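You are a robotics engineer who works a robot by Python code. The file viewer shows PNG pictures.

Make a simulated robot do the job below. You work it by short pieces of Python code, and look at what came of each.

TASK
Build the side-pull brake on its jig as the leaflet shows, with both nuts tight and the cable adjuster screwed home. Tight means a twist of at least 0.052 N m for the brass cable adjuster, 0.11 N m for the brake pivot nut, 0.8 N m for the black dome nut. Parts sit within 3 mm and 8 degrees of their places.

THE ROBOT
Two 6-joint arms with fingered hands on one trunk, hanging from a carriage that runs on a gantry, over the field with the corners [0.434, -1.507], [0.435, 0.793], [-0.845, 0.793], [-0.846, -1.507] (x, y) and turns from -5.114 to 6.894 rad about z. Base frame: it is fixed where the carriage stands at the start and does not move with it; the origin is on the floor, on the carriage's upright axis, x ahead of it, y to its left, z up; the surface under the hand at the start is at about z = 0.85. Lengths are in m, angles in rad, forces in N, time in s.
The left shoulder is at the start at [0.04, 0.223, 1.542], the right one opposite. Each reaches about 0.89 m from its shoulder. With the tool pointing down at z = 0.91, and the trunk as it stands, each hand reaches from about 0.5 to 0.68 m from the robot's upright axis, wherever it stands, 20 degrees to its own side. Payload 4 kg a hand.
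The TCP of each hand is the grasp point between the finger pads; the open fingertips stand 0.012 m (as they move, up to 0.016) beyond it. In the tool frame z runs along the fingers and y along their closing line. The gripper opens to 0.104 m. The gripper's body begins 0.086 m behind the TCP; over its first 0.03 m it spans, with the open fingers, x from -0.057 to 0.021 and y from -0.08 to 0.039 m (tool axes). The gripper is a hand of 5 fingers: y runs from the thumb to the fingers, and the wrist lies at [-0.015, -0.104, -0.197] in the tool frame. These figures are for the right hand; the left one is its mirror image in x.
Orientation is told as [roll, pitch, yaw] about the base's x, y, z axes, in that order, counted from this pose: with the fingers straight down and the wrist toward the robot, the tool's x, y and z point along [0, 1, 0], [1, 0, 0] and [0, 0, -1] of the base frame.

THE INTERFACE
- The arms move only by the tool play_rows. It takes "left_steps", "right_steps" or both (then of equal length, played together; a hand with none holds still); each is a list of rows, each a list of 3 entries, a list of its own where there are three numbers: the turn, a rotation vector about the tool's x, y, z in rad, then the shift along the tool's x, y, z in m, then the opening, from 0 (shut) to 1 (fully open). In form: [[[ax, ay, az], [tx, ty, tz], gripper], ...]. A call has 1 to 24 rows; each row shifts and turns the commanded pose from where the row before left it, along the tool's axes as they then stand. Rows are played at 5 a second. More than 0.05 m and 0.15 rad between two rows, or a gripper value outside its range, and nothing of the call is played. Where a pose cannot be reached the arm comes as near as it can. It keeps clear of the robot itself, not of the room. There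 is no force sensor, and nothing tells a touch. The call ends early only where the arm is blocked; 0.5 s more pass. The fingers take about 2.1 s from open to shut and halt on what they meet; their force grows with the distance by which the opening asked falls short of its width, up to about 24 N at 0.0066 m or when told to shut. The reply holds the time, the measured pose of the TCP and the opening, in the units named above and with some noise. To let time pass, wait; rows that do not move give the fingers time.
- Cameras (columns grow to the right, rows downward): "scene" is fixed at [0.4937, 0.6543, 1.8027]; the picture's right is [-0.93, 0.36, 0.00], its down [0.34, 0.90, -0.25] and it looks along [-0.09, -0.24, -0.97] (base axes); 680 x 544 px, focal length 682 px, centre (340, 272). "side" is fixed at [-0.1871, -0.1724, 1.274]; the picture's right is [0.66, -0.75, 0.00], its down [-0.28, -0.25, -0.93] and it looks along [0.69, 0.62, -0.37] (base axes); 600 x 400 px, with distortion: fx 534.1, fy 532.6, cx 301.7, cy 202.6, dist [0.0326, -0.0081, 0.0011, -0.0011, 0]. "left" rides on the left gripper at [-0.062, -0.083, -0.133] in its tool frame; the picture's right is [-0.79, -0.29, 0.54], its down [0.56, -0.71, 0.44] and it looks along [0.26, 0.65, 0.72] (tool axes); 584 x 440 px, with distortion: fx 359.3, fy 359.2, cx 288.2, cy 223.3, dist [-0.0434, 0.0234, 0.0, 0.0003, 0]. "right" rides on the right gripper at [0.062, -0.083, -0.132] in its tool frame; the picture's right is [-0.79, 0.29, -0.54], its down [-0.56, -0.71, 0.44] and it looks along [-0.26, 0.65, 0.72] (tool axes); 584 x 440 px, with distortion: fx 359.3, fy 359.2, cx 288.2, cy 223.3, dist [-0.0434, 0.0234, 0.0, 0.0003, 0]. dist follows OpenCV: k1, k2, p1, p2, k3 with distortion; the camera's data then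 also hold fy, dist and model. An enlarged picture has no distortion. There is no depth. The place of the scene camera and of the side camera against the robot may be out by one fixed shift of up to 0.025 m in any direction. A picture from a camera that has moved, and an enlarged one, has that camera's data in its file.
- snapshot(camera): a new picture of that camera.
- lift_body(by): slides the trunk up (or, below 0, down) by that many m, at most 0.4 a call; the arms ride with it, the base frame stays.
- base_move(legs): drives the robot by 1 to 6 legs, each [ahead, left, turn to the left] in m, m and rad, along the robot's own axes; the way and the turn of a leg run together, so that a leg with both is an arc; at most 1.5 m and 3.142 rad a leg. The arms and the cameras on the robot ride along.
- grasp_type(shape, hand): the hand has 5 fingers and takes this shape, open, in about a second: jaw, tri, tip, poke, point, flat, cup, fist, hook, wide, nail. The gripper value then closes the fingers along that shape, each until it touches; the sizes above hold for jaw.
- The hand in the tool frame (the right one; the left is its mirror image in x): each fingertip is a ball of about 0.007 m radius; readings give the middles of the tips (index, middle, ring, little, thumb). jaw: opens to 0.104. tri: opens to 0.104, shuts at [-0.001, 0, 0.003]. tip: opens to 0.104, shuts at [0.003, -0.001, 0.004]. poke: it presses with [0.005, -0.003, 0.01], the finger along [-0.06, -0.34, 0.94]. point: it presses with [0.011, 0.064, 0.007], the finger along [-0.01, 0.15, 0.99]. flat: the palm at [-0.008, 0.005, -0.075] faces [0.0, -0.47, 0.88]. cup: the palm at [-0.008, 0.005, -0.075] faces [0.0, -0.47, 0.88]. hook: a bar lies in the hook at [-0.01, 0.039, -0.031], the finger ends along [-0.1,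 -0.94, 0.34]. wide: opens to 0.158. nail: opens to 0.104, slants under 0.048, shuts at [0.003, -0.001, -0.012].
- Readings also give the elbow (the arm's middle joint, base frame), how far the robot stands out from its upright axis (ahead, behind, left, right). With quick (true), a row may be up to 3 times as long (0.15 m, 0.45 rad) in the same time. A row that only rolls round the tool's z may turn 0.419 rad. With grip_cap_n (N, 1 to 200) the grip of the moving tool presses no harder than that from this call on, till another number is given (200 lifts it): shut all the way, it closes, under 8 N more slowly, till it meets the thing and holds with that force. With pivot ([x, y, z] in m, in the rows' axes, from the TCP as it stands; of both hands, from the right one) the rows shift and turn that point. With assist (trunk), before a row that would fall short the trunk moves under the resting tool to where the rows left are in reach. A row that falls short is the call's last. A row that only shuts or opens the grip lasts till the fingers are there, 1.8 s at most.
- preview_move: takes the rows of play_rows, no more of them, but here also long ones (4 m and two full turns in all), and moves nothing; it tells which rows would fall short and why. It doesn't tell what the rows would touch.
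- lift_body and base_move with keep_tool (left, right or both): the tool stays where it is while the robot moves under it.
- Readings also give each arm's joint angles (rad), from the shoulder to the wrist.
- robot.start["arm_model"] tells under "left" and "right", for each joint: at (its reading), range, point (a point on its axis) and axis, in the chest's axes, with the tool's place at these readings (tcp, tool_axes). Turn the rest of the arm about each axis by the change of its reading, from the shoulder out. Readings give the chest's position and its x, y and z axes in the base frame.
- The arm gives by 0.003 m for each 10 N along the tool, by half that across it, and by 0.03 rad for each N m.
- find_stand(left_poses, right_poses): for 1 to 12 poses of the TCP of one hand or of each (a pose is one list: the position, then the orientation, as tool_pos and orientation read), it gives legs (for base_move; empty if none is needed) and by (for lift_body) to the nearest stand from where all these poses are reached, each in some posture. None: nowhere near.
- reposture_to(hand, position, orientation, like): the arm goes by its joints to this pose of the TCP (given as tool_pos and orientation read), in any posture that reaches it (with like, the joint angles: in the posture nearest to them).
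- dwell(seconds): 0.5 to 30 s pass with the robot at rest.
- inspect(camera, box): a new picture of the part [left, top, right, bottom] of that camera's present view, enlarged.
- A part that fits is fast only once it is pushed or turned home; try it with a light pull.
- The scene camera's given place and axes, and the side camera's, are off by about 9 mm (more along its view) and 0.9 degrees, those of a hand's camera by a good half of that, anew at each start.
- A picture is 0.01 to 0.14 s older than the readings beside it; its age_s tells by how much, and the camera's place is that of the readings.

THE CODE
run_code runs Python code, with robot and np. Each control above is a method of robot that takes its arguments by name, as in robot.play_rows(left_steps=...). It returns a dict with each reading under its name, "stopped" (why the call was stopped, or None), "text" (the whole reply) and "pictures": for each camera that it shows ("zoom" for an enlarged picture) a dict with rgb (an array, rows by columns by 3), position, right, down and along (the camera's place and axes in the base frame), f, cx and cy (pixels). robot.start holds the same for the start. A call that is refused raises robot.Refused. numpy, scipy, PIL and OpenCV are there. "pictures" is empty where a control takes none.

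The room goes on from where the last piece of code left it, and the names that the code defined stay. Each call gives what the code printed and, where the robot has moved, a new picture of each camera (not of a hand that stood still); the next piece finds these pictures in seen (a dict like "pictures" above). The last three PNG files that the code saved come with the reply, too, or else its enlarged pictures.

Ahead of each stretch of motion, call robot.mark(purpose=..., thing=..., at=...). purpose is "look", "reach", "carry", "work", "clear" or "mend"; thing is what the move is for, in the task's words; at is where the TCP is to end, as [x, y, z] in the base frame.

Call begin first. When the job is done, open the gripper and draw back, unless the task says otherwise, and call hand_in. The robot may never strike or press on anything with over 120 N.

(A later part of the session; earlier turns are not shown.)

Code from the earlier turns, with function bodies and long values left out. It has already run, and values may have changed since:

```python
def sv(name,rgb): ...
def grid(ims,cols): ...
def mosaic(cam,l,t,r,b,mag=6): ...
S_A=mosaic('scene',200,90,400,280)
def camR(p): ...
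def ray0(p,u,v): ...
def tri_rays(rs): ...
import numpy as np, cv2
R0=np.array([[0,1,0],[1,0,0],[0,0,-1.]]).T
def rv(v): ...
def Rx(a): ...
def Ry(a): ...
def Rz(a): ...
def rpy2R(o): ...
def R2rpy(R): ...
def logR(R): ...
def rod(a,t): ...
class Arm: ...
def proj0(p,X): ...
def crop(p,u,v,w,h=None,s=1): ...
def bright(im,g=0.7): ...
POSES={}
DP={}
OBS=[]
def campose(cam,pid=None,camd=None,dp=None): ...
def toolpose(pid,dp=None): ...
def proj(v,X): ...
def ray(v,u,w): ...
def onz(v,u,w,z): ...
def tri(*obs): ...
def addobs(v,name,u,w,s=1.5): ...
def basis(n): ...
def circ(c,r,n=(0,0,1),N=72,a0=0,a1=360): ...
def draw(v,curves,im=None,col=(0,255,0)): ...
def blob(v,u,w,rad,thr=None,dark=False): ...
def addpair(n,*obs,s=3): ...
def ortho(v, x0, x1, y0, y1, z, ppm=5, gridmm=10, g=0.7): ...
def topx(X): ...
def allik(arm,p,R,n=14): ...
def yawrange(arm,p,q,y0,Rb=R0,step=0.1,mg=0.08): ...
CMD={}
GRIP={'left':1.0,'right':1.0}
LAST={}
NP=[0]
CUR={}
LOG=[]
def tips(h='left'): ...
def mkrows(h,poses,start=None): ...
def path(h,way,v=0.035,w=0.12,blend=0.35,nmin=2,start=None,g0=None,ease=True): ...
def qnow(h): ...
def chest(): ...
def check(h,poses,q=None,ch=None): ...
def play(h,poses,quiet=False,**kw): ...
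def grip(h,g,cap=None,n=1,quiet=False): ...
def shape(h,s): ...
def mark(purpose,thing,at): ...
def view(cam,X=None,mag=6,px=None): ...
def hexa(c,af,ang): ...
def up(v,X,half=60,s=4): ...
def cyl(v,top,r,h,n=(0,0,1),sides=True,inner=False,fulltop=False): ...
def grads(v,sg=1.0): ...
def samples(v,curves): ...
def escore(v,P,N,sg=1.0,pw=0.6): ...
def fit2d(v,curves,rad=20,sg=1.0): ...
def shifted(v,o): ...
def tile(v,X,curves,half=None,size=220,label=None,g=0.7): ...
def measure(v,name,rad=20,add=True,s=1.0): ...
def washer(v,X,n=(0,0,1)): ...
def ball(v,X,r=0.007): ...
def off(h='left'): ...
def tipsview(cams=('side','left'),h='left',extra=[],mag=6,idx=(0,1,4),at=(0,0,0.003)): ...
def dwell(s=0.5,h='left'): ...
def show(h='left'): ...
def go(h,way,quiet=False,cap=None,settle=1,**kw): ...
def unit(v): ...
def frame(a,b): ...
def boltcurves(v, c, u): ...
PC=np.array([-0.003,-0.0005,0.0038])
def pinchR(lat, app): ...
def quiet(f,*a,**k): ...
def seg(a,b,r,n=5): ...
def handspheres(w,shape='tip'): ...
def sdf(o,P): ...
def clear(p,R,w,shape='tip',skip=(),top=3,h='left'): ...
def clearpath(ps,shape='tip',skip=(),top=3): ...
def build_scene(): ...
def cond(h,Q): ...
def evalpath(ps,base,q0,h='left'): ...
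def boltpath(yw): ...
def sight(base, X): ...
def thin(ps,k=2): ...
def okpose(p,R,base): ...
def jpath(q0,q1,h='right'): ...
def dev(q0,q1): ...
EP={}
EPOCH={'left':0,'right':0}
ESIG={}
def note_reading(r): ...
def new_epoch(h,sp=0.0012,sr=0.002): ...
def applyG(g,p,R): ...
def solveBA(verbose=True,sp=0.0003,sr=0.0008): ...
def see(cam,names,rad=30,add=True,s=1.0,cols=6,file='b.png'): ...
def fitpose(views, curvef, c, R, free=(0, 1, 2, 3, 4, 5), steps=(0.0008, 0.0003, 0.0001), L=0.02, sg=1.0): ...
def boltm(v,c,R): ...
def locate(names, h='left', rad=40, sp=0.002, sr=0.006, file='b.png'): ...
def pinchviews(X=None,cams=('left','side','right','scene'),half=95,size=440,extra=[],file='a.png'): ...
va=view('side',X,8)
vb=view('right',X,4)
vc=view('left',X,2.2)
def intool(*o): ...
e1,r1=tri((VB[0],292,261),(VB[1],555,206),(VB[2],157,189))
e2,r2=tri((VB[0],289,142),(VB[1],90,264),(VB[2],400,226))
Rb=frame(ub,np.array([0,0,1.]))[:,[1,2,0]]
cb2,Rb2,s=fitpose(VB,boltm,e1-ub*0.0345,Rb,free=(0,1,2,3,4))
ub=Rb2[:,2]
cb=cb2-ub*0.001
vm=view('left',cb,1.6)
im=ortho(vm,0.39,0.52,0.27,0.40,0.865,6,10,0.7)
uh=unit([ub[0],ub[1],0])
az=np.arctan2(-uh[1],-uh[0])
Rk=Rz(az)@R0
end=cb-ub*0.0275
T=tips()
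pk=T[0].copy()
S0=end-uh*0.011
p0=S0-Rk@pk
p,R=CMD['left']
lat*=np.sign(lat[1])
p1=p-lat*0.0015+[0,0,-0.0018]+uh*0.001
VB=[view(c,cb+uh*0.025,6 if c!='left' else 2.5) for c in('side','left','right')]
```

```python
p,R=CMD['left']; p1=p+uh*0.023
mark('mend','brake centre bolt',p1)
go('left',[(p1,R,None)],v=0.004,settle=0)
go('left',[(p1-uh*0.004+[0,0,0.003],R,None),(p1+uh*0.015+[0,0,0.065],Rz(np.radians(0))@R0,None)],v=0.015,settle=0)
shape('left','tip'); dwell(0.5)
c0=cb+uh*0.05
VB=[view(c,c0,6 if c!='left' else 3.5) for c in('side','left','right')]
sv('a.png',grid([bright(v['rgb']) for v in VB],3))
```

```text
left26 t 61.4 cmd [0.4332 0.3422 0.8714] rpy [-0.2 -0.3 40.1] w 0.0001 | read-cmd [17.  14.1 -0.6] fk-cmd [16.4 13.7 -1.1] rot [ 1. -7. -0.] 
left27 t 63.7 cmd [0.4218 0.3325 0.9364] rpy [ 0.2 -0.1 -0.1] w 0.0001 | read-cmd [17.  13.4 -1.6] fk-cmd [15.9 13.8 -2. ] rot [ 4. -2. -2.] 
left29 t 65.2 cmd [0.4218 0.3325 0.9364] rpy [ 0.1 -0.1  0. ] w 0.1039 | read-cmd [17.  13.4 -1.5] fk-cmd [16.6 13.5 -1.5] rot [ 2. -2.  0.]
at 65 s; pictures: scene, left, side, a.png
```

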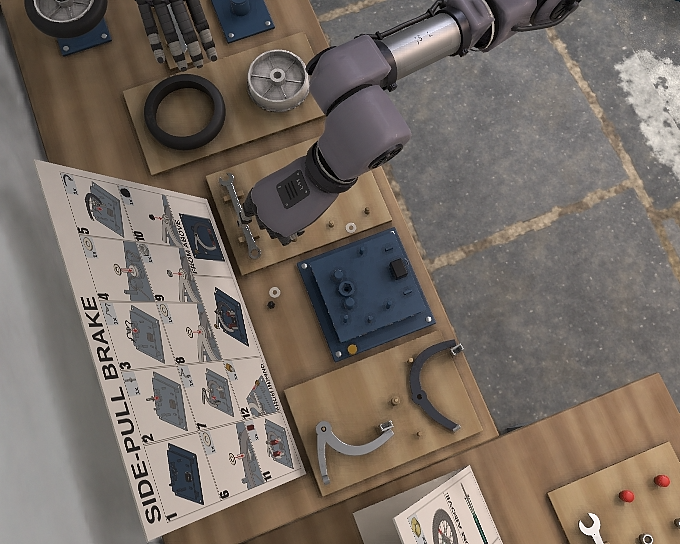

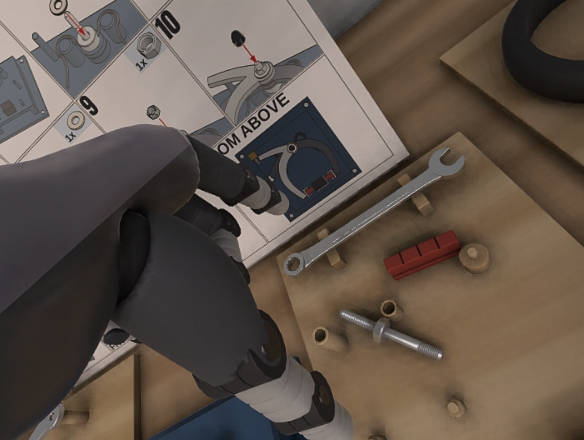

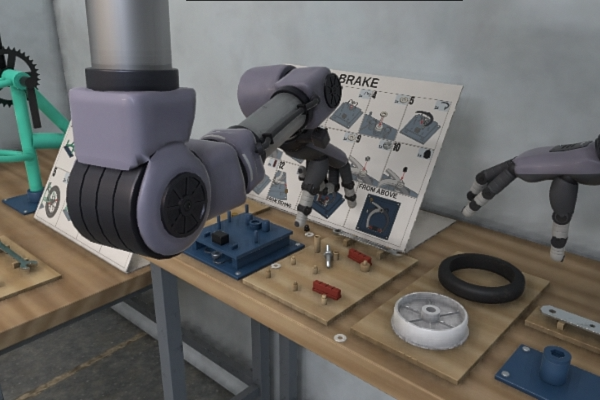

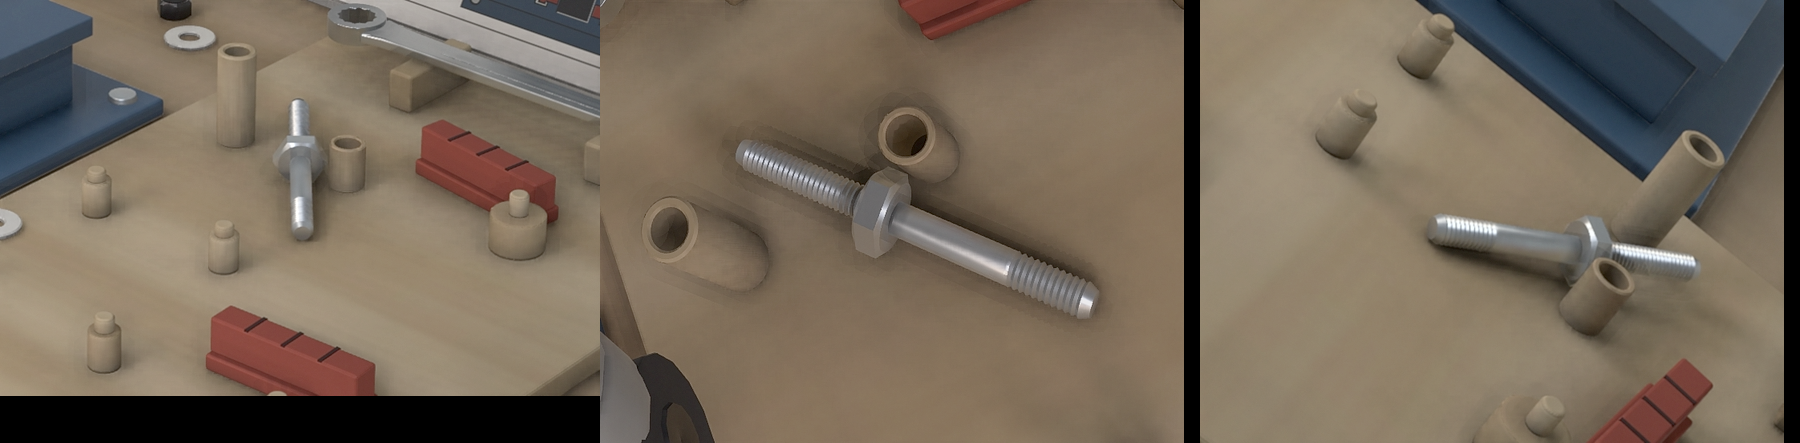

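```python
print(np.array(LOG[-5]['left_joint angles']),LOG[-4]['left_joint angles'],LOG[-4].keys())
def resync(h='left',delta=None):
    CMD[h]=(CMD[h][0]+delta,CMD[h][1]); EPOCH[h]+=1
    pid=f'{h}{NP[0]}e'; POSES[pid]=CMD[h]; CUR[h]=pid; EP[pid]=(h,EPOCH[h]); ESIG[h,EPOCH[h]]=[0.001]*3+[0.001]*3
resync('left',-uh*0.0217)
see('left',['tube','tubeT','pegS','peg3','ring'],30); solveBA(); show()
pa_=np.array([0.4508,0.357,0.8714])
ps=path('left',[(pa_+[0,0,0.02],Rk,0.5),(pa_,Rk,0.5),(pa_+uh*0.024,Rk,0.5)],v=0.008)
print(robot.preview_move(left_steps=mkrows('left',ps))['text'])
print(check('left',ps)[0][-8:])
```

```text
[-0.164 -0.199  0.     1.642 -0.545 -0.909  0.6  ] [-0.168, -0.201, 0.0, 1.646, -0.546, -0.908, 0.599] dict_keys(['stopped', 'time_s', 'left_tool_pos', 'left_orientation', 'left_width', 'left_shape', 'left_fingertips', 'left_joint angles', 'left_elbow', 'left hand out of reach, approached as far as the arm can', 'right_tool_pos', 'right_orientation', 'right_width', 'right_shape', 'right_fingertips', 'right_joint angles', 'right_elbow', "left joints allow a turn about the tool's z of", 'trunk travel left (down, up)', 'robot x, y, heading', 'stands out', 'chest position', 'chest axes', 'cmd', 'n'])
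rms 0.59 n 120 boss [0.3944 0.4629 0.8949] [0.8 0.6 0.7]
leftcam [-5.  -5.3 -6.4 -5.2 12.9 -5.6] [0.6 0.6 0.7 2.  2.4 2.7] G {('left', 2): array([ 0.1, -0.5, -1. ,  0.1, -0.1,  0.3])} dp [ 0.  -0.  -0.1 -0.  -0.1  0.2]
left29e t 65.2 cmd [0.4385 0.346  0.9354] rpy [ 0.1 -0.1  0. ] w 0.1039 | read-cmd [ 0.3 -0.1 -0.5] fk-cmd [-0.2 -0.1 -0.5] rot [ 2. -2. -0.] 
left hand would fall short: row 7, 8, 11, 12, 13 (row 7: the arm would meet the robot's body; short by 0.004 m and 0.052 rad; the last pose is in reach with the trunk moved by 0.05 m; with assist the robot looks for a place from which the rows are in reach)
left fingertips at the last pose, as now bent (base frame): [[0.484, 0.37, 0.868], [0.423, 0.346, 0.918], [0.409, 0.356, 0.926], [0.397, 0.367, 0.933], [0.387, 0.303, 0.869]]
[[-0.1694 -0.2084  1.7328 -0.4974 -0.975   0.4984]
 [-0.1634 -0.2095  1.6958 -0.5337 -0.96    0.562 ]
 [-0.1624 -0.2041  1.6695 -0.5385 -0.9388  0.5795]
 [-0.167  -0.204   1.6551 -0.545  -0.9221  0.5906]
 [-0.1822 -0.2137  1.6624 -0.5548 -0.9135  0.5914]
 [-0.2012 -0.2269  1.6767 -0.5657 -0.9071  0.5884]
 [-0.2154 -0.237   1.687  -0.574  -0.9018  0.5861]
 [-0.2221 -0.2417  1.6918 -0.5778 -0.8992  0.585 ]]
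at 65 s; pictures: scene, side, b.png
```

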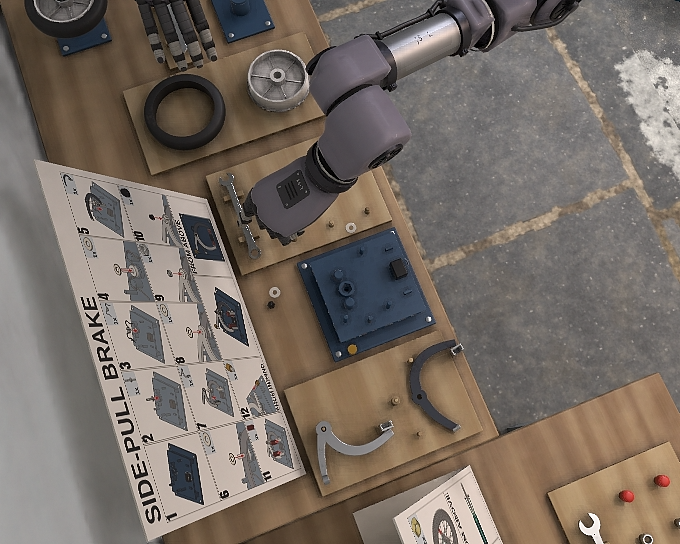

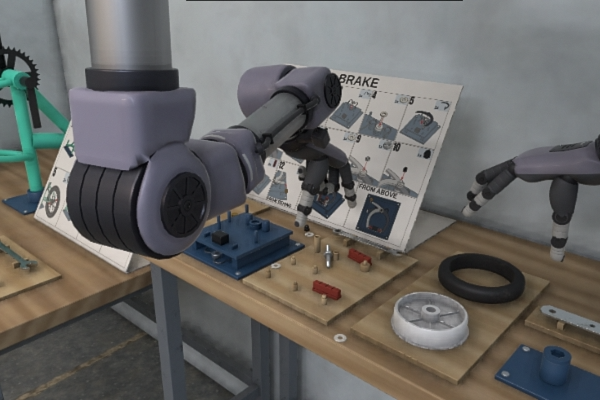

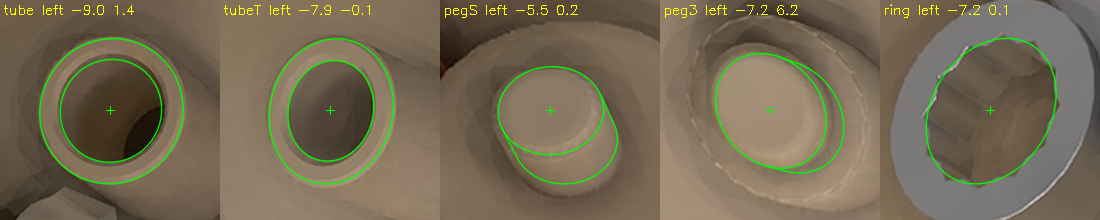

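```python
lib7=r'''
def preview(h,poses,start=None):
    k=max(1,int(np.ceil(len(poses)/24))); ps=poses[k-1::k]
    if (len(poses)%k): ps=ps[:23]+[poses[-1]]
    t=robot.preview_move(**{h+'_steps':mkrows(h,ps,start)})['text']
    bad=[l for l in t.split('\n') if 'short' in l]
    return bad
def play(h,poses,quiet=False,pre=True,**kw):
    for k in range(0,len(poses),24):
        ps=poses[k:k+24]
        moving=any(np.abs(p[0]-CMD[h][0]).max()>1e-7 or np.abs(p[1]-CMD[h][1]).max()>1e-7 for p in ps)
        if pre and moving:
            bad=preview(h,ps)
            if bad: raise RuntimeError('preview: '+' '.join(bad))
        r=robot.play_rows(**{h+'_steps':mkrows(h,ps)},**kw)
        CMD[h]=(np.array(ps[-1][0],float),ps[-1][1]); GRIP[h]=float(np.clip(ps[-1][2],0,1)); note_reading(r)
        odd=[k for k in r if 'reach' in k or 'block' in k or 'short' in k]
        if r['stopped'] or odd or np.abs(np.array(r[h+'_tool_pos'])-CMD[h][0]).max()>0.006:
            print(r['text']); show(h); raise RuntimeError('move ended off its aim')
    if not quiet: show(h)
    return r
'''
open('lib7.py','w').write(lib7); exec(lib7)
VB=[view(c,cb+uh*0.028,6 if c!='left' else 4.2) for c in('side','left','right')]
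cb2,Rb2,s=fitpose(VB,boltm,cb2+uh*0.0265,Rb2,free=(0,1,2,3,4),steps=(0.002,0.0008,0.0003)); ub=Rb2[:,2]; cb=cb2-ub*0.001; uh=unit([ub[0],ub[1],0]); print(cb,ub)
sv('a.png',grid([tile(v,cb2,boltm(v,cb2,Rb2)+[circ(cb+ub*k,0.0065,ub) for k in(0.0022,-0.0022)],size=400) for v in VB],3))
lat=np.array([uh[1],-uh[0],0]); lat*=np.sign(lat[1])
pk=np.array([-0.0052,-0.0012,0.0030]); Rk=Rz(np.radians(-5))@R0
S0=cb-ub*0.0278-uh*0.010; S0[2]=0.8685; p0=S0-Rk@pk
pp=path('left',[(p0+[0,0,0.03],Rk,1.0),(p0,Rk,1.0),(p0+uh*0.025,Rk,1.0)],v=0.01)
print('push',preview('left',pp),check('left',pp)[0][-1])
PA=unit([-0.0063,0.0275,0.0008])
for tilt in(40,45):
    t=np.radians(tilt); Rg=pinchR(-lat,-uh*np.sin(t)+np.array([0,0,-np.cos(t)])); G=cb+uh*0.022; G[2]=0.8675; pg=G-Rg@PC
    ps=path('left',[(pg+[0,0,0.04],Rg,0.2),(pg,Rg,0.2)]); print(tilt,preview('left',ps),check('left',ps)[0][-1],clear(pg,Rg,0.023,skip=('trayA','table')))
```

```text
[0.4275 0.3293 0.8662] [-0.7588 -0.6402 -0.1199]
push [] [-0.2003 -0.0077  1.8162  0.2121 -1.0047 -0.3704]
40 [] [-0.4764 -0.0776  1.9123  0.5478 -0.5099 -1.5412] [(3.7, 'thumb', 'peg2'), (9.3, 'index', 'tubeS'), (12.9, 'index', 'pegS')]
45 [] [-0.4966 -0.0837  1.8977  0.6373 -0.4175 -1.6892] [(2.1, 'thumb', 'peg2'), (9.4, 'index', 'tubeS'), (12.3, 'index', 'pegS')]
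at 65 s; pictures: scene, side, a.png
```

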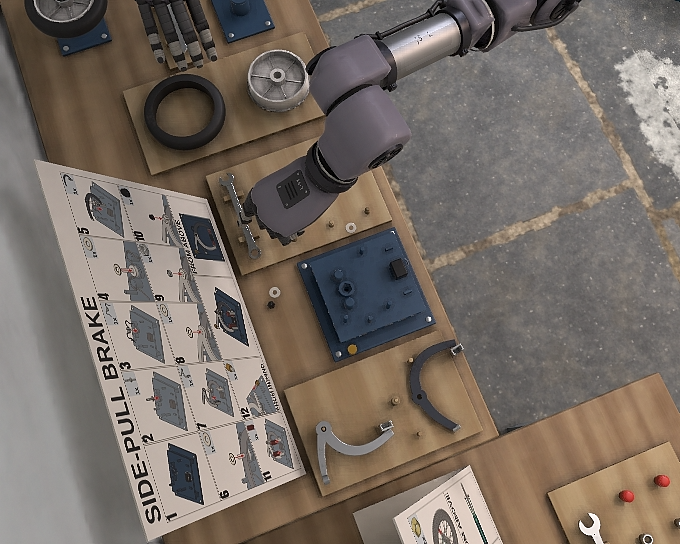

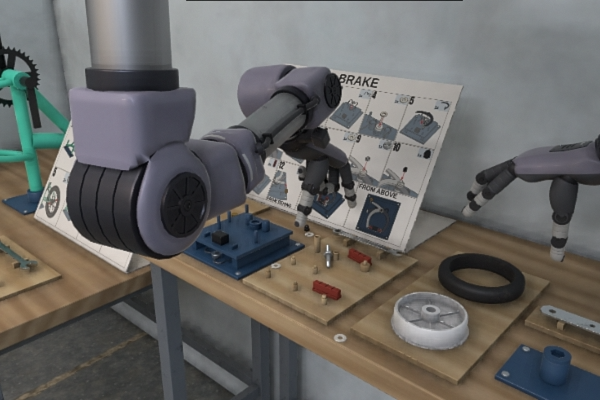

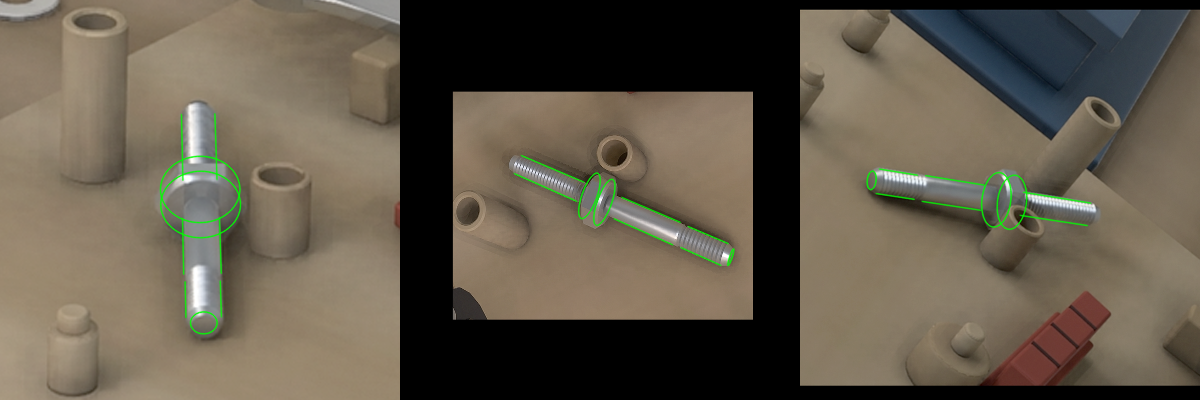

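```python
mark('mend','brake centre bolt',p0+uh*0.021)
shape('left','poke')
go('left',[(p0+[0,0,0.035],Rk,1.0),(p0,Rk,1.0)],v=0.012,settle=1)
p1=p0+uh*0.021
go('left',[(p1,Rk,None)],v=0.004,settle=0)
go('left',[(p1-uh*0.004+[0,0,0.003],Rk,None),(p1+uh*0.025+[0,0,0.06],rv(0.3*logR(Rg@Rk.T))@Rk,None)],v=0.015,settle=0)
shape('left','tip'); dwell(0.5)
c0=cb+uh*0.018
VB=[view(c,c0,6 if c!='left' else 3.5) for c in('side','left','right')]
cb2,Rb2,s=fitpose(VB,boltm,cb2+uh*0.018,Rb2,free=(0,1,2,3,4),steps=(0.002,0.0008,0.0003)); ub=Rb2[:,2]; cb=cb2-ub*0.001; uh=unit([ub[0],ub[1],0]); print(cb,ub)
sv('a.png',grid([tile(v,cb2,boltm(v,cb2,Rb2)+[circ(cb+ub*k,0.0065,ub) for k in(0.0022,-0.0022)],size=500,half=hf) for v,hf in zip(VB,(90,220,150))],3))
```

```text
left31 t 69.0 cmd [0.4578 0.3587 0.8715] rpy [ 0.   0.2 -4.9] w 0.0 | read-cmd [-0.4  0.9  0.3] fk-cmd [-1.6  0.4 -0.5] rot [0. 4. 2.] 
left32 t 70.8 cmd [0.4418 0.3451 0.8715] rpy [ 0.1  0.1 -4.9] w 0.0 | read-cmd [-0.1  0.2  0.8] fk-cmd [-0.5 -0.  -0.5] rot [2. 2. 2.] 
left33 t 72.6 cmd [0.4227 0.329  0.9315] rpy [ 12.4  -5.8 -15. ] w 0.0 | read-cmd [-1.2 -0.8  1. ] fk-cmd [-1.1 -0.3 -0.8] rot [ 2.  3. -1.] 
left35 t 74.3 cmd [0.4227 0.329  0.9315] rpy [ 12.3  -5.8 -15. ] w 0.0966 | read-cmd [-1.1 -0.6  0.8] fk-cmd [-1.2  0.1 -0.8] rot [ 1.  3. -1.] 
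[0.4152 0.3183 0.8662] [-0.7633 -0.6347 -0.1207]
at 76 s; pictures: scene, left, side, a.png
```

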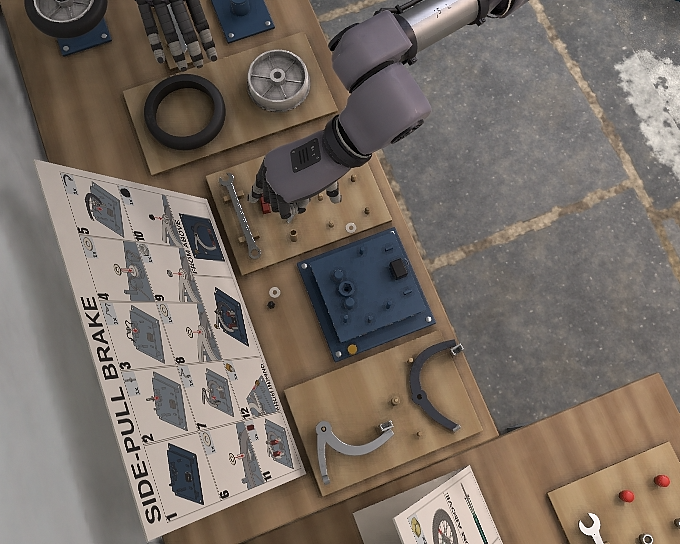

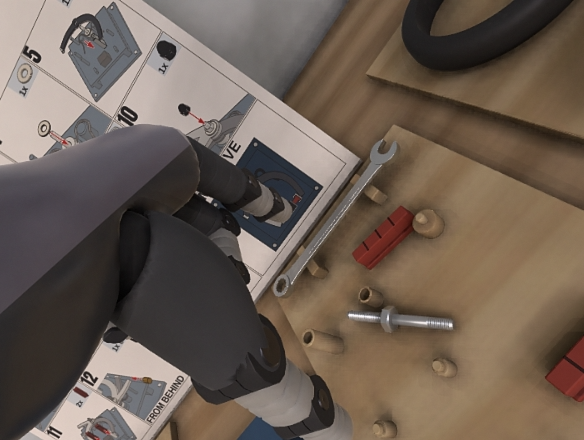

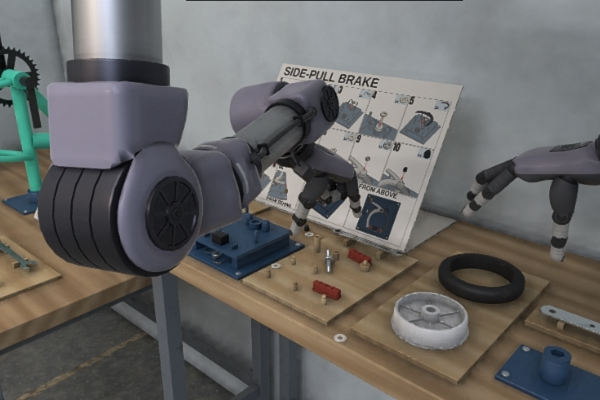

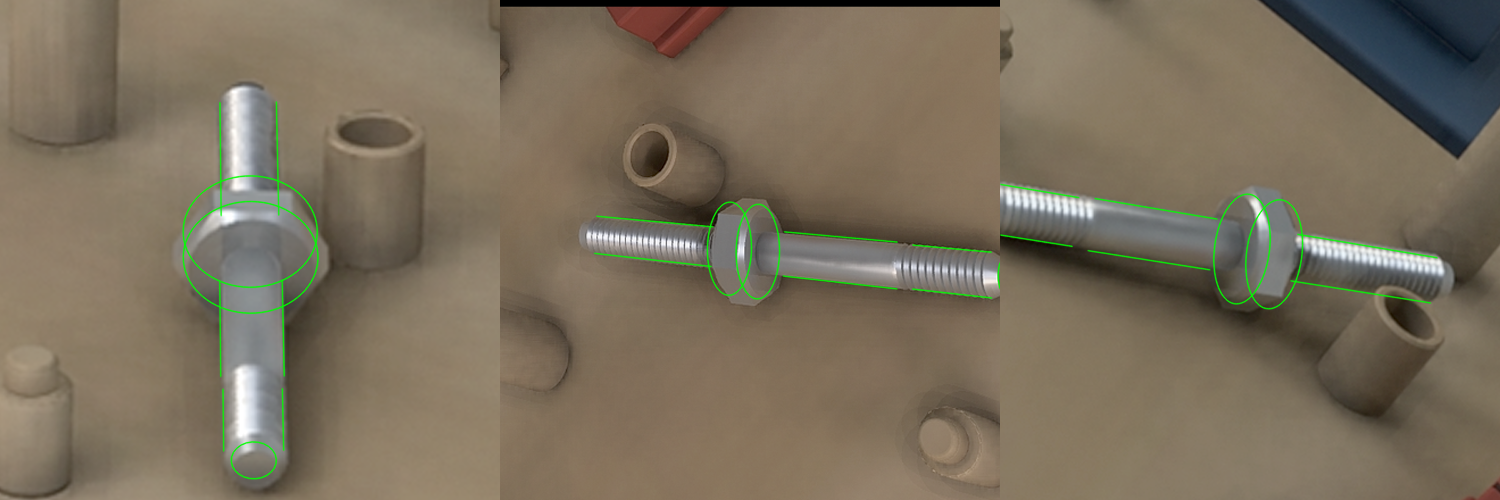

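```python
see('left',['tube','tubeT','pegS','peg3'],25,file=None); solveBA()
def hexcurves(v,c,R,af=0.013,th=0.0045,ch=0.0005):
    # visible edges of a hex prism; R: columns x (to a corner), y, axis
    cam,_=campose(v['cam'],v.get('pid')); r=af/np.sqrt(3); t=np.arange(6)*np.pi/3; K=np.stack([np.cos(t),np.sin(t),0*t],1)*r
    top=c+(K+[0,0,th/2-ch*0.6])@R.T; bot=c+(K-[0,0,th/2-ch*0.6])@R.T; up_=(cam-c)@R[:,2]>0; out=[]
    vis=[(cam-(top[i]+top[(i+1)%6])/2)@(R@(K[i]+K[(i+1)%6]))>0 for i in range(6)]
    for i in range(6):
        j=(i+1)%6
        if vis[i] or up_: out.append(np.linspace(top[i],top[j],9)[1:-1])
        if vis[i] or not up_: out.append(np.linspace(bot[i],bot[j],9)[1:-1])
        if vis[i] or vis[i-1]: out.append(np.linspace(top[i],bot[i],6))
    return out
def boltfull(v,c,R):
    u=R[:,2]; return hexcurves(v,c,R)+cyl(v,c+u*0.022,0.003,0.014,u)[2:]+cyl(v,c+u*0.034,0.0028,0.010,u)[2:]+cyl(v,c-u*0.008,0.0028,0.018,u)[2:]
lat=np.array([uh[1],-uh[0],0]); lat*=np.sign(lat[1])
Rb3=frame(ub,lat)[:,[1,2,0]]
cb,Rb3,s=fitpose(VB,boltfull,cb-[0,0,0.0006],Rb3,steps=(0.0005,0.0002)); ub=Rb3[:,2]; print(cb,ub,Rb3[:,0])
sv('b.png',grid([tile(v,cb,boltfull(v,cb,Rb3),size=400,half=hf) for v,hf in zip(VB,(60,110,80))],3))
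uh=unit([ub[0],ub[1],0]); lat=np.array([uh[1],-uh[0],0]); lat*=np.sign(lat[1])
PA=unit([-0.0060,0.0290,0.0008]); PC=np.array([-0.0033,-0.0006,0.0036])
t=np.radians(46); Rg=pinchR(unit(-lat+[0,0,-0.04]),-uh*np.sin(t)+np.array([0,0,-np.cos(t)])); G=cb.copy(); G[2]=0.8674; G+=ub*0+uh*0.0002; pg=G-Rg@PC
ps=path('left',[(pg+uh*0.008+[0,0,0.04],Rg,0.22)],v=0.02); ps+=[ps[-1]]*2
ps+=path('left',[(pg,Rg,0.22)],start=ps[-1][:2],g0=0.22,v=0.01); ps+=[ps[-1]]*2
print(clearpath(ps,skip=('trayA','table')))
mark('mend','brake centre bolt',pg)
play('left',ps); print(tips())
```

```text
rms 0.59 n 124 boss [0.3946 0.463  0.8949] [0.7 0.6 0.6]
leftcam [-5.  -5.2 -6.3 -5.4 13.2 -5.3] [0.6 0.6 0.6 1.9 2.4 2.6] G {('left', 2): array([-0.1, -0.6, -0.8,  0. , -0.1,  0.5])} dp [-0.3 -0.2  0.1 -0.1 -0.   0.3]
[0.4146 0.3176 0.8661] [-0.7637 -0.6345 -0.1189] [-0.638   0.77   -0.0108]
[(5.6, 'index', 'tubeS', 18), (6.5, 'thumb', 'peg2', 18), (10.1, 'index', 'pegS', 18)]
left36 t 85.6 cmd [0.4142 0.3173 0.8723] rpy [ 45.3  -7.3 -43. ] w 0.0248 | read-cmd [-0.1  0.1  1.2] fk-cmd [-1.2  0.2 -0.7] rot [-6.  2.  3.] 
[[-0.0072  0.0182  0.0039]
 [ 0.0099 -0.0033 -0.0473]
 [ 0.0256 -0.0072 -0.0549]
 [ 0.0417 -0.0098 -0.062 ]
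 [-0.0002 -0.0192  0.0029]]
at 86 s; pictures: scene, left, side, b.png
```

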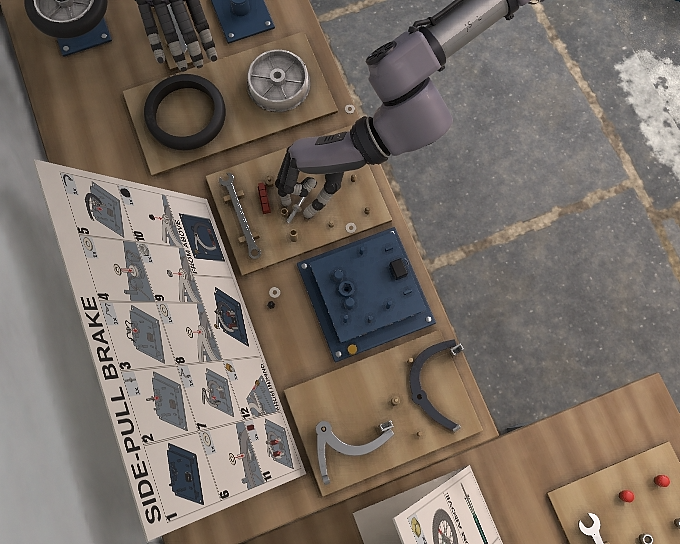

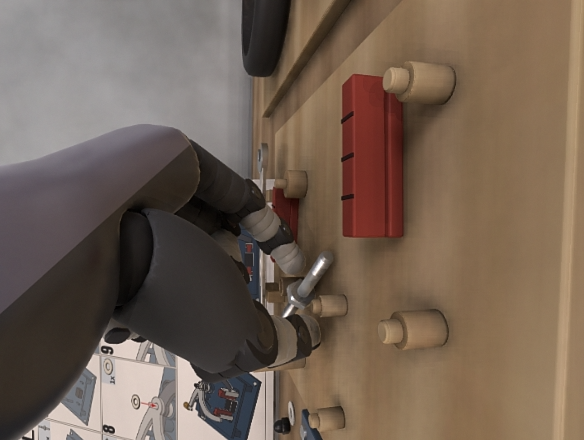

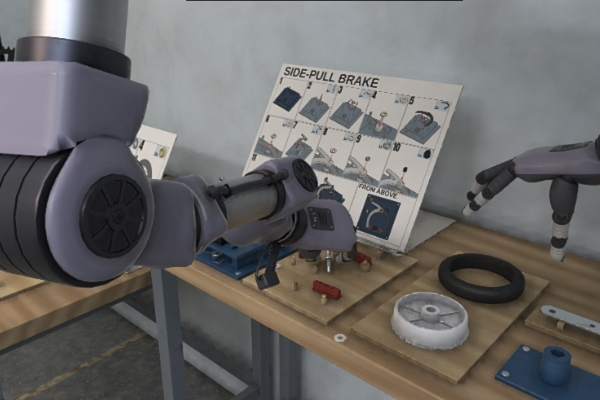

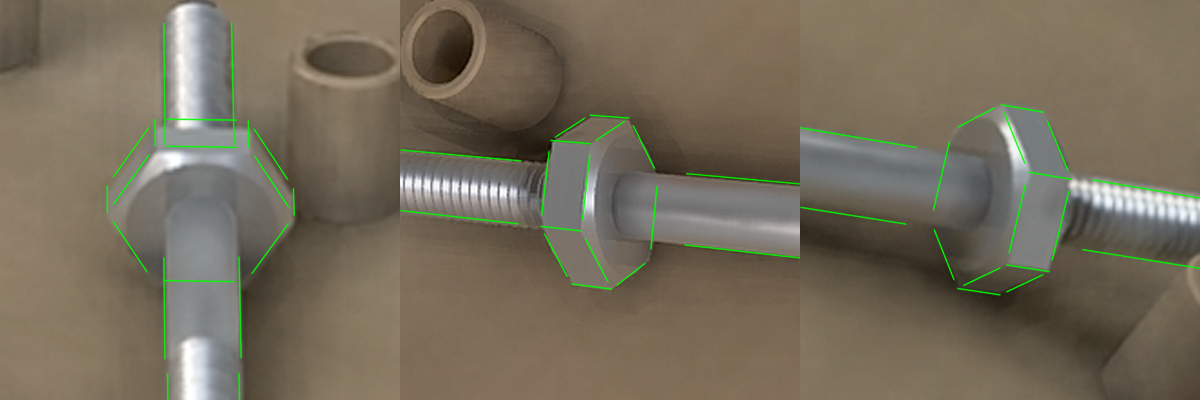

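```python
locate(['pegS','peg3','tubeT'])
p,R=toolpose(CUR['left']); T=tips(); print(p+R@T[0],p+R@T[4])
vv=pinchviews(X=G,extra=[lambda v:[ball(v,p+R@T[0]),ball(v,p+R@T[4],0.008),np.linspace(G-lat*0.03,G+lat*0.03,5)]],half=110)
```

```text
dp [  5.14   0.01  -1.64 -19.51 -18.24 -22.03] res [-0.5  0.1  0.3  0.2  0.1 -0.5]
[0.4314 0.3023 0.8657] [0.4074 0.3318 0.8656]
at 86 s; pictures: b.png, a.png
```

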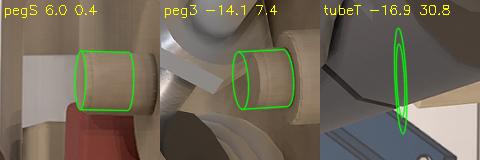

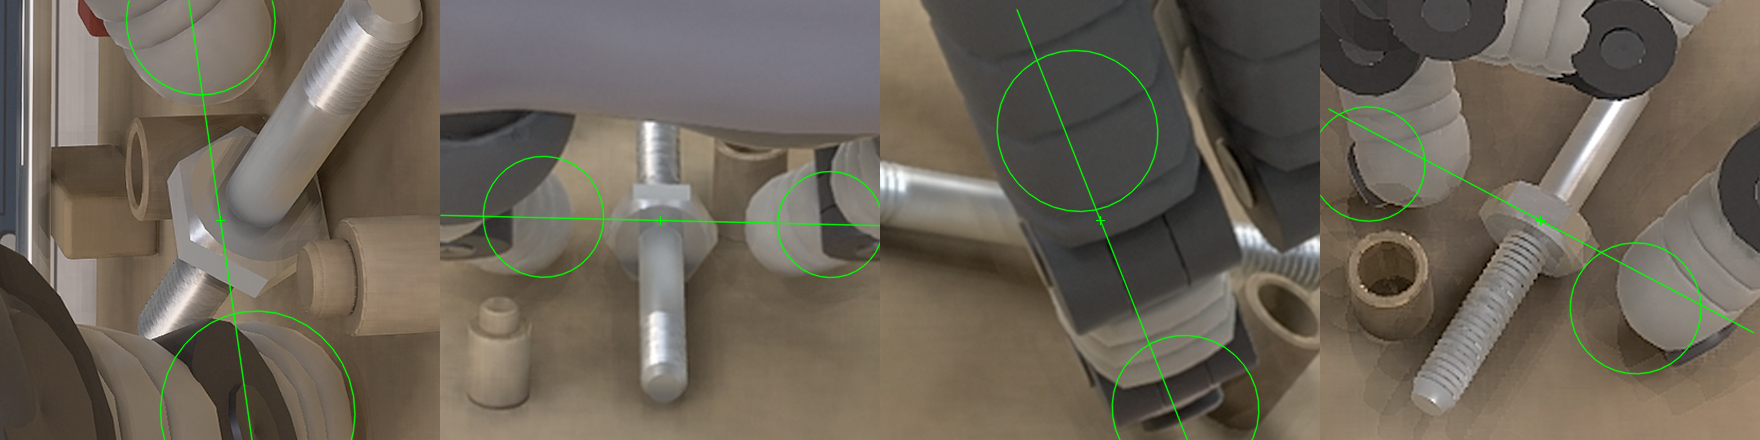

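```python
DP[CUR['left']]=np.zeros(6)
p,R=CMD['left']; pn=p+uh*0.0005+[0,0,-0.0005]
mark('mend','brake centre bolt',pn)
play('left',[(pn,R,0.22)]*2+[(pn,R,0.0)],grip_cap_n=6,pre=False); dwell(0.5); print(tips())
vv=pinchviews(X=G,half=110)
```

```text
left37 t 86.6 cmd [0.4138 0.317  0.8718] rpy [ 45.4  -7.4 -43. ] w 0.006 | read-cmd [ 1.  -0.1  1. ] fk-cmd [0.8 0.  0.7] rot [-5. -2.  4.] 
left38 t 87.1 cmd [0.4138 0.317  0.8718] rpy [ 45.4  -7.4 -43. ] w 0.0075 | read-cmd [1.3 0.  0.8] fk-cmd [ 0.4 -0.1 -0.2] rot [-5. -2.  4.] 
[[-0.0058  0.0094  0.0041]
 [ 0.0102 -0.0026 -0.0502]
 [ 0.0266 -0.0062 -0.0586]
 [ 0.0415 -0.0099 -0.0643]
 [ 0.0022 -0.0115  0.0041]]
at 87 s; pictures: scene, left, side, a.png
```

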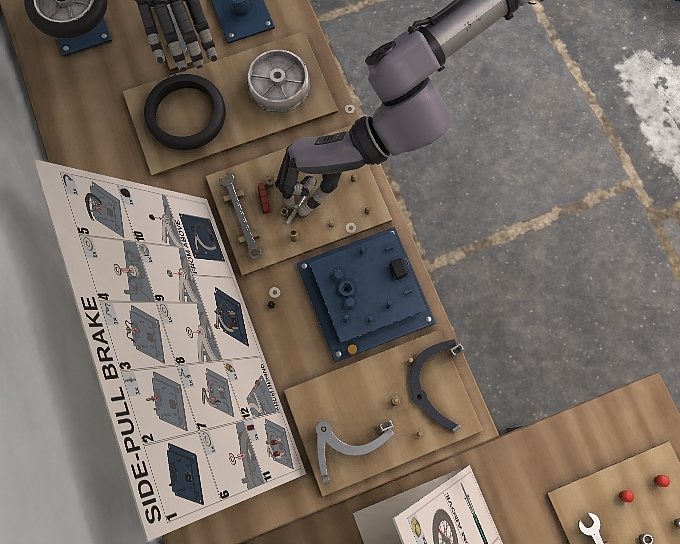

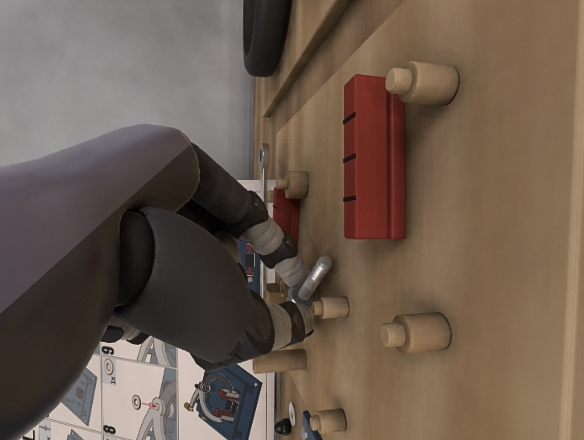

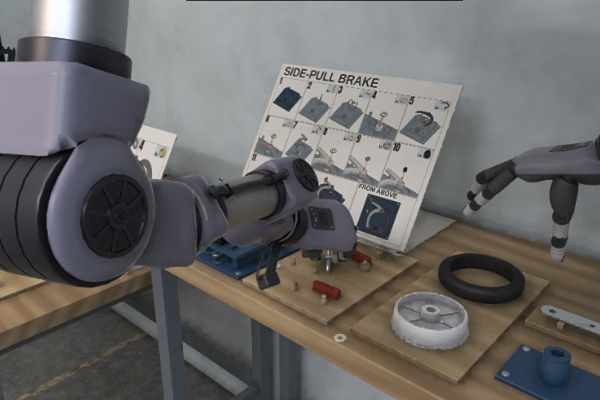

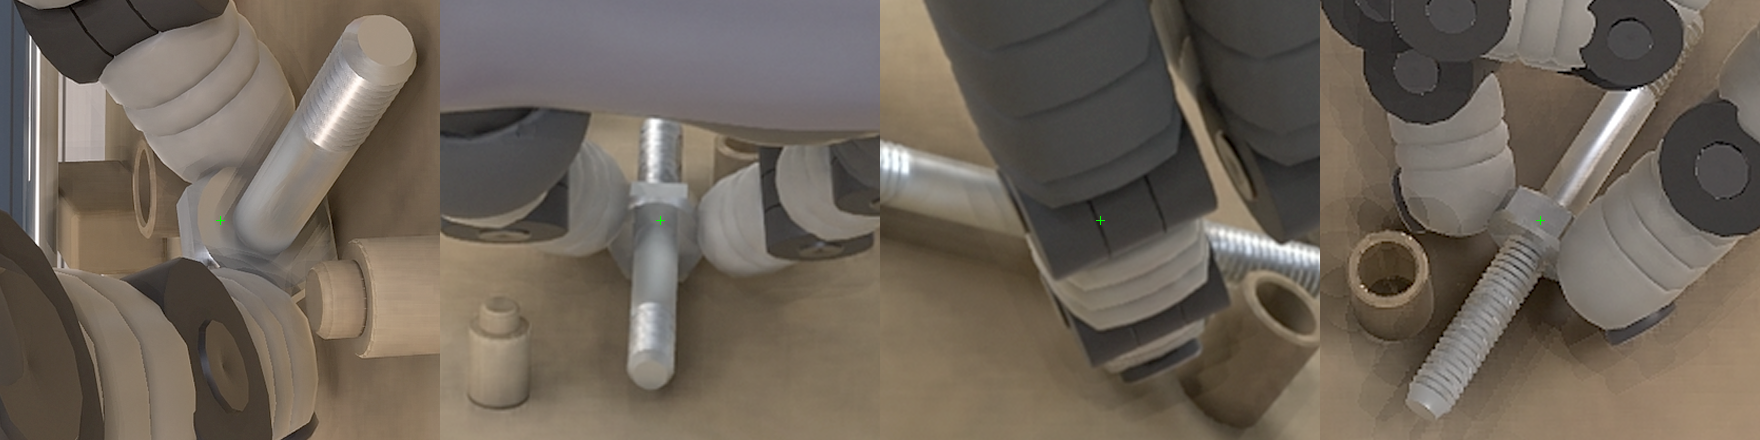

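```python
p,R=CMD['left']; pn=p+[0,0,0.005]
mark('mend','brake centre bolt',pn)
go('left',[(pn,R,0)],v=0.003,settle=4); print(tips())
vv=pinchviews(X=G+[0,0,0.005],half=110)
```

```text
left39 t 88.8 cmd [0.4138 0.317  0.8768] rpy [ 45.3  -7.2 -43. ] w 0.0051 | read-cmd [-0.2 -0.6  0.5] fk-cmd [-0.6  0.4  0.2] rot [-4.  3.  3.] 
[[-0.0058  0.008   0.0046]
 [ 0.01   -0.0037 -0.0536]
 [ 0.027  -0.0055 -0.0609]
 [ 0.0415 -0.0083 -0.0679]
 [-0.0001 -0.0102  0.0029]]
at 89 s; pictures: scene, left, side, a.png
```

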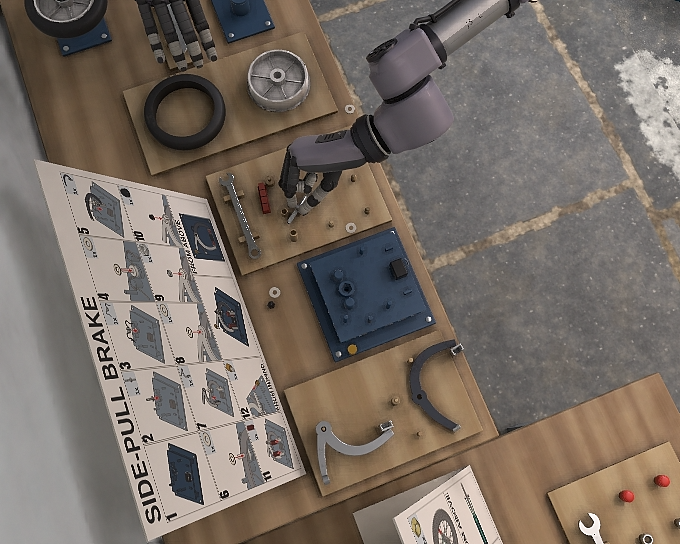

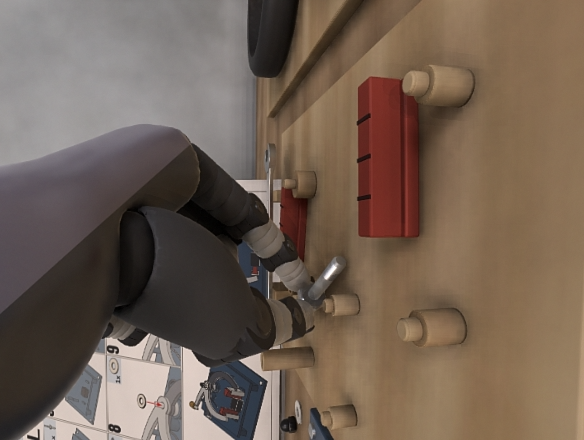

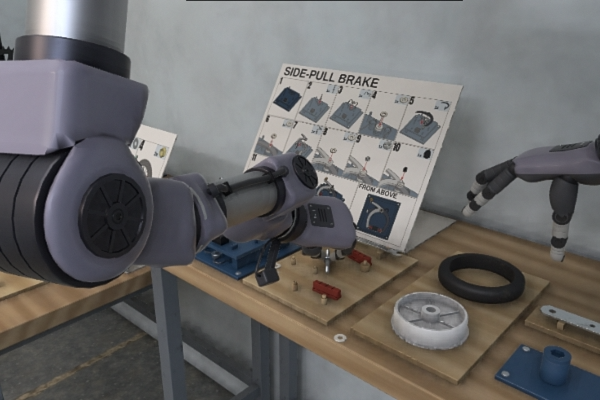

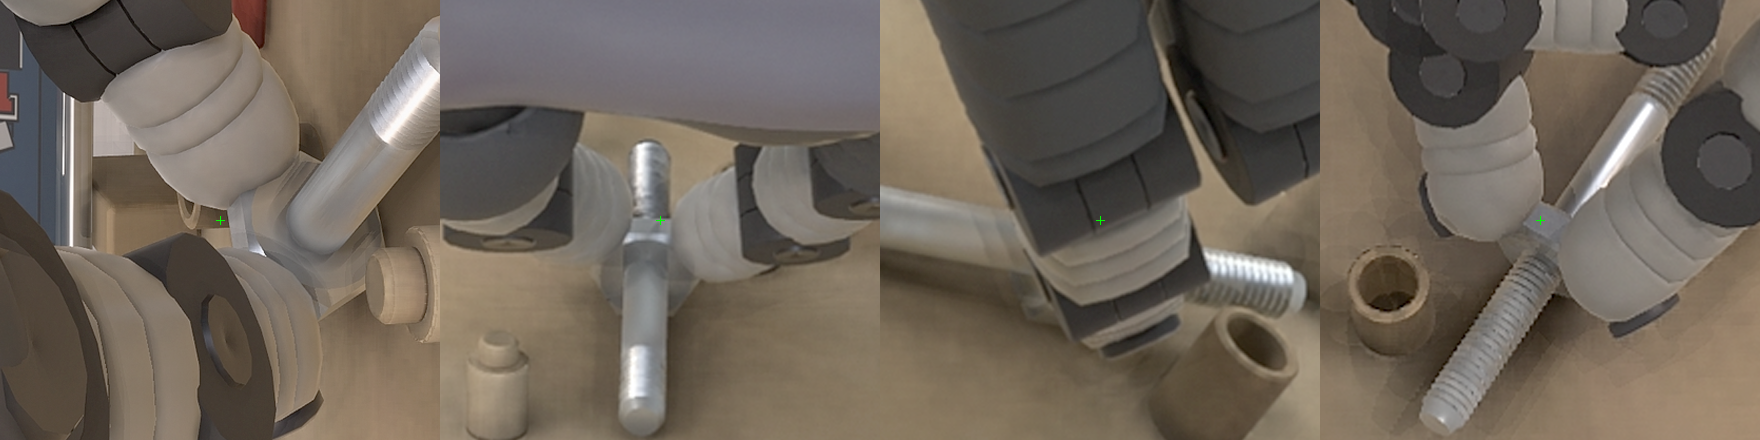

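```python
p,R=CMD['left']
mark('mend','brake centre bolt',[0.41,0.315,0.93])
go('left',[(p+[0,0,0.001],R,0.15),(p+uh*0.005+[0,0,0.02],R,0.3),([0.405,0.315,0.935],Rz(0.0)@R0,0.5)],v=0.015,settle=2,cap=200)
_hs=handspheres
def handspheres(w,shape='tip'):
    S=_hs(w,'tip' if shape=='nail' else shape)
    if shape=='nail':
        h=w/2
        S['thumb']=np.array(seg([-0.001,-h-0.009,-0.013],[0,-h-0.031,-0.0176],0.0088)+seg([0,-h-0.031,-0.0176],[0,-0.04-h*0.6,-0.05],0.0105)+seg([0,-0.04-h*0.6,-0.05],[-0.003,-0.042,-0.09],0.015))
        S['index']=np.array(seg([-0.0066,h+0.006,-0.012],[-0.008,h+0.021,-0.015],0.0077,4)+seg([-0.008,h+0.021,-0.015],[-0.01,0.038+h*0.7,-0.036],0.009)+seg([-0.01,0.038+h*0.7,-0.036],[-0.011,0.028,-0.083],0.011))
    return S
see('left',['tube','tubeT','pegS','peg3'],25,file=None); solveBA()
VB=[view(c,cb,6 if c!='left' else 3.5) for c in('side','left','right')]
cb,Rb3,s=fitpose(VB,boltfull,cb,Rb3,steps=(0.001,0.0005,0.0002)); ub=Rb3[:,2]; print(cb,ub,Rb3[:,0])
sv('b.png',grid([tile(v,cb,boltfull(v,cb,Rb3),size=400,half=hf) for v,hf in zip(VB,(90,220,150))],3))
uh=unit([ub[0],ub[1],0]); lat=np.array([uh[1],-uh[0],0]); lat*=np.sign(lat[1])
NC=np.array([-0.0037,-0.0008,-0.0040])   # middle between the nails, at their underside
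ZT=0.8589
for tau in (10,18):
  for s in (0.010,0.014,0.018):
    for sk in (0,7,14):
        t=np.radians(tau); l2=Rz(np.radians(sk))@lat; u2=Rz(np.radians(sk))@uh
        Rg=frame(l2,-u2*np.sin(t)+np.array([0,0,-np.cos(t)]))[:,[2,0,1]]
        G=cb+ub*s; G[2]=ZT+0.0005; pg=G-Rg@NC
        print(tau,s,sk,np.degrees(R2rpy(Rg)).round(),clear(pg,Rg,0.016,'nail',skip=('trayA','table'),top=2))
```

```text
Traceback (most recent call last):
  File "code61", line 4, in <module>
    go('left',[(p+[0,0,0.001],R,0.15),(p+uh*0.005+[0,0,0.02],R,0.3),([0.405,0.315,0.935],Rz(0.0)@R0,0.5)],v=0.015,settle=2,cap=200)
    ~~^^^^^^^^^^^^^^^^^^^^^^^^^^^^^^^^^^^^^^^^^^^^^^^^^^^^^^^^^^^^^^^^^^^^^^^^^^^^^^^^^^^^^^^^^^^^^^^^^^^^^^^^^^^^^^^^^^^^^^^^^^^^^
  File "code23", line 5, in go
    return play(h,ps,quiet,**({} if cap is None else {'grip_cap_n':cap}))
RuntimeError: preview: left hand would fall short: row 7, 8, 9, 10, 11, 12, 13 (row 7: the arm would meet the robot's body; short by 0.003 m and 0.07 rad; another posture of the arm reaches the last pose; with assist the robot looks for a place from which the rows are in reach)
at 89 s; pictures: scene, side
```

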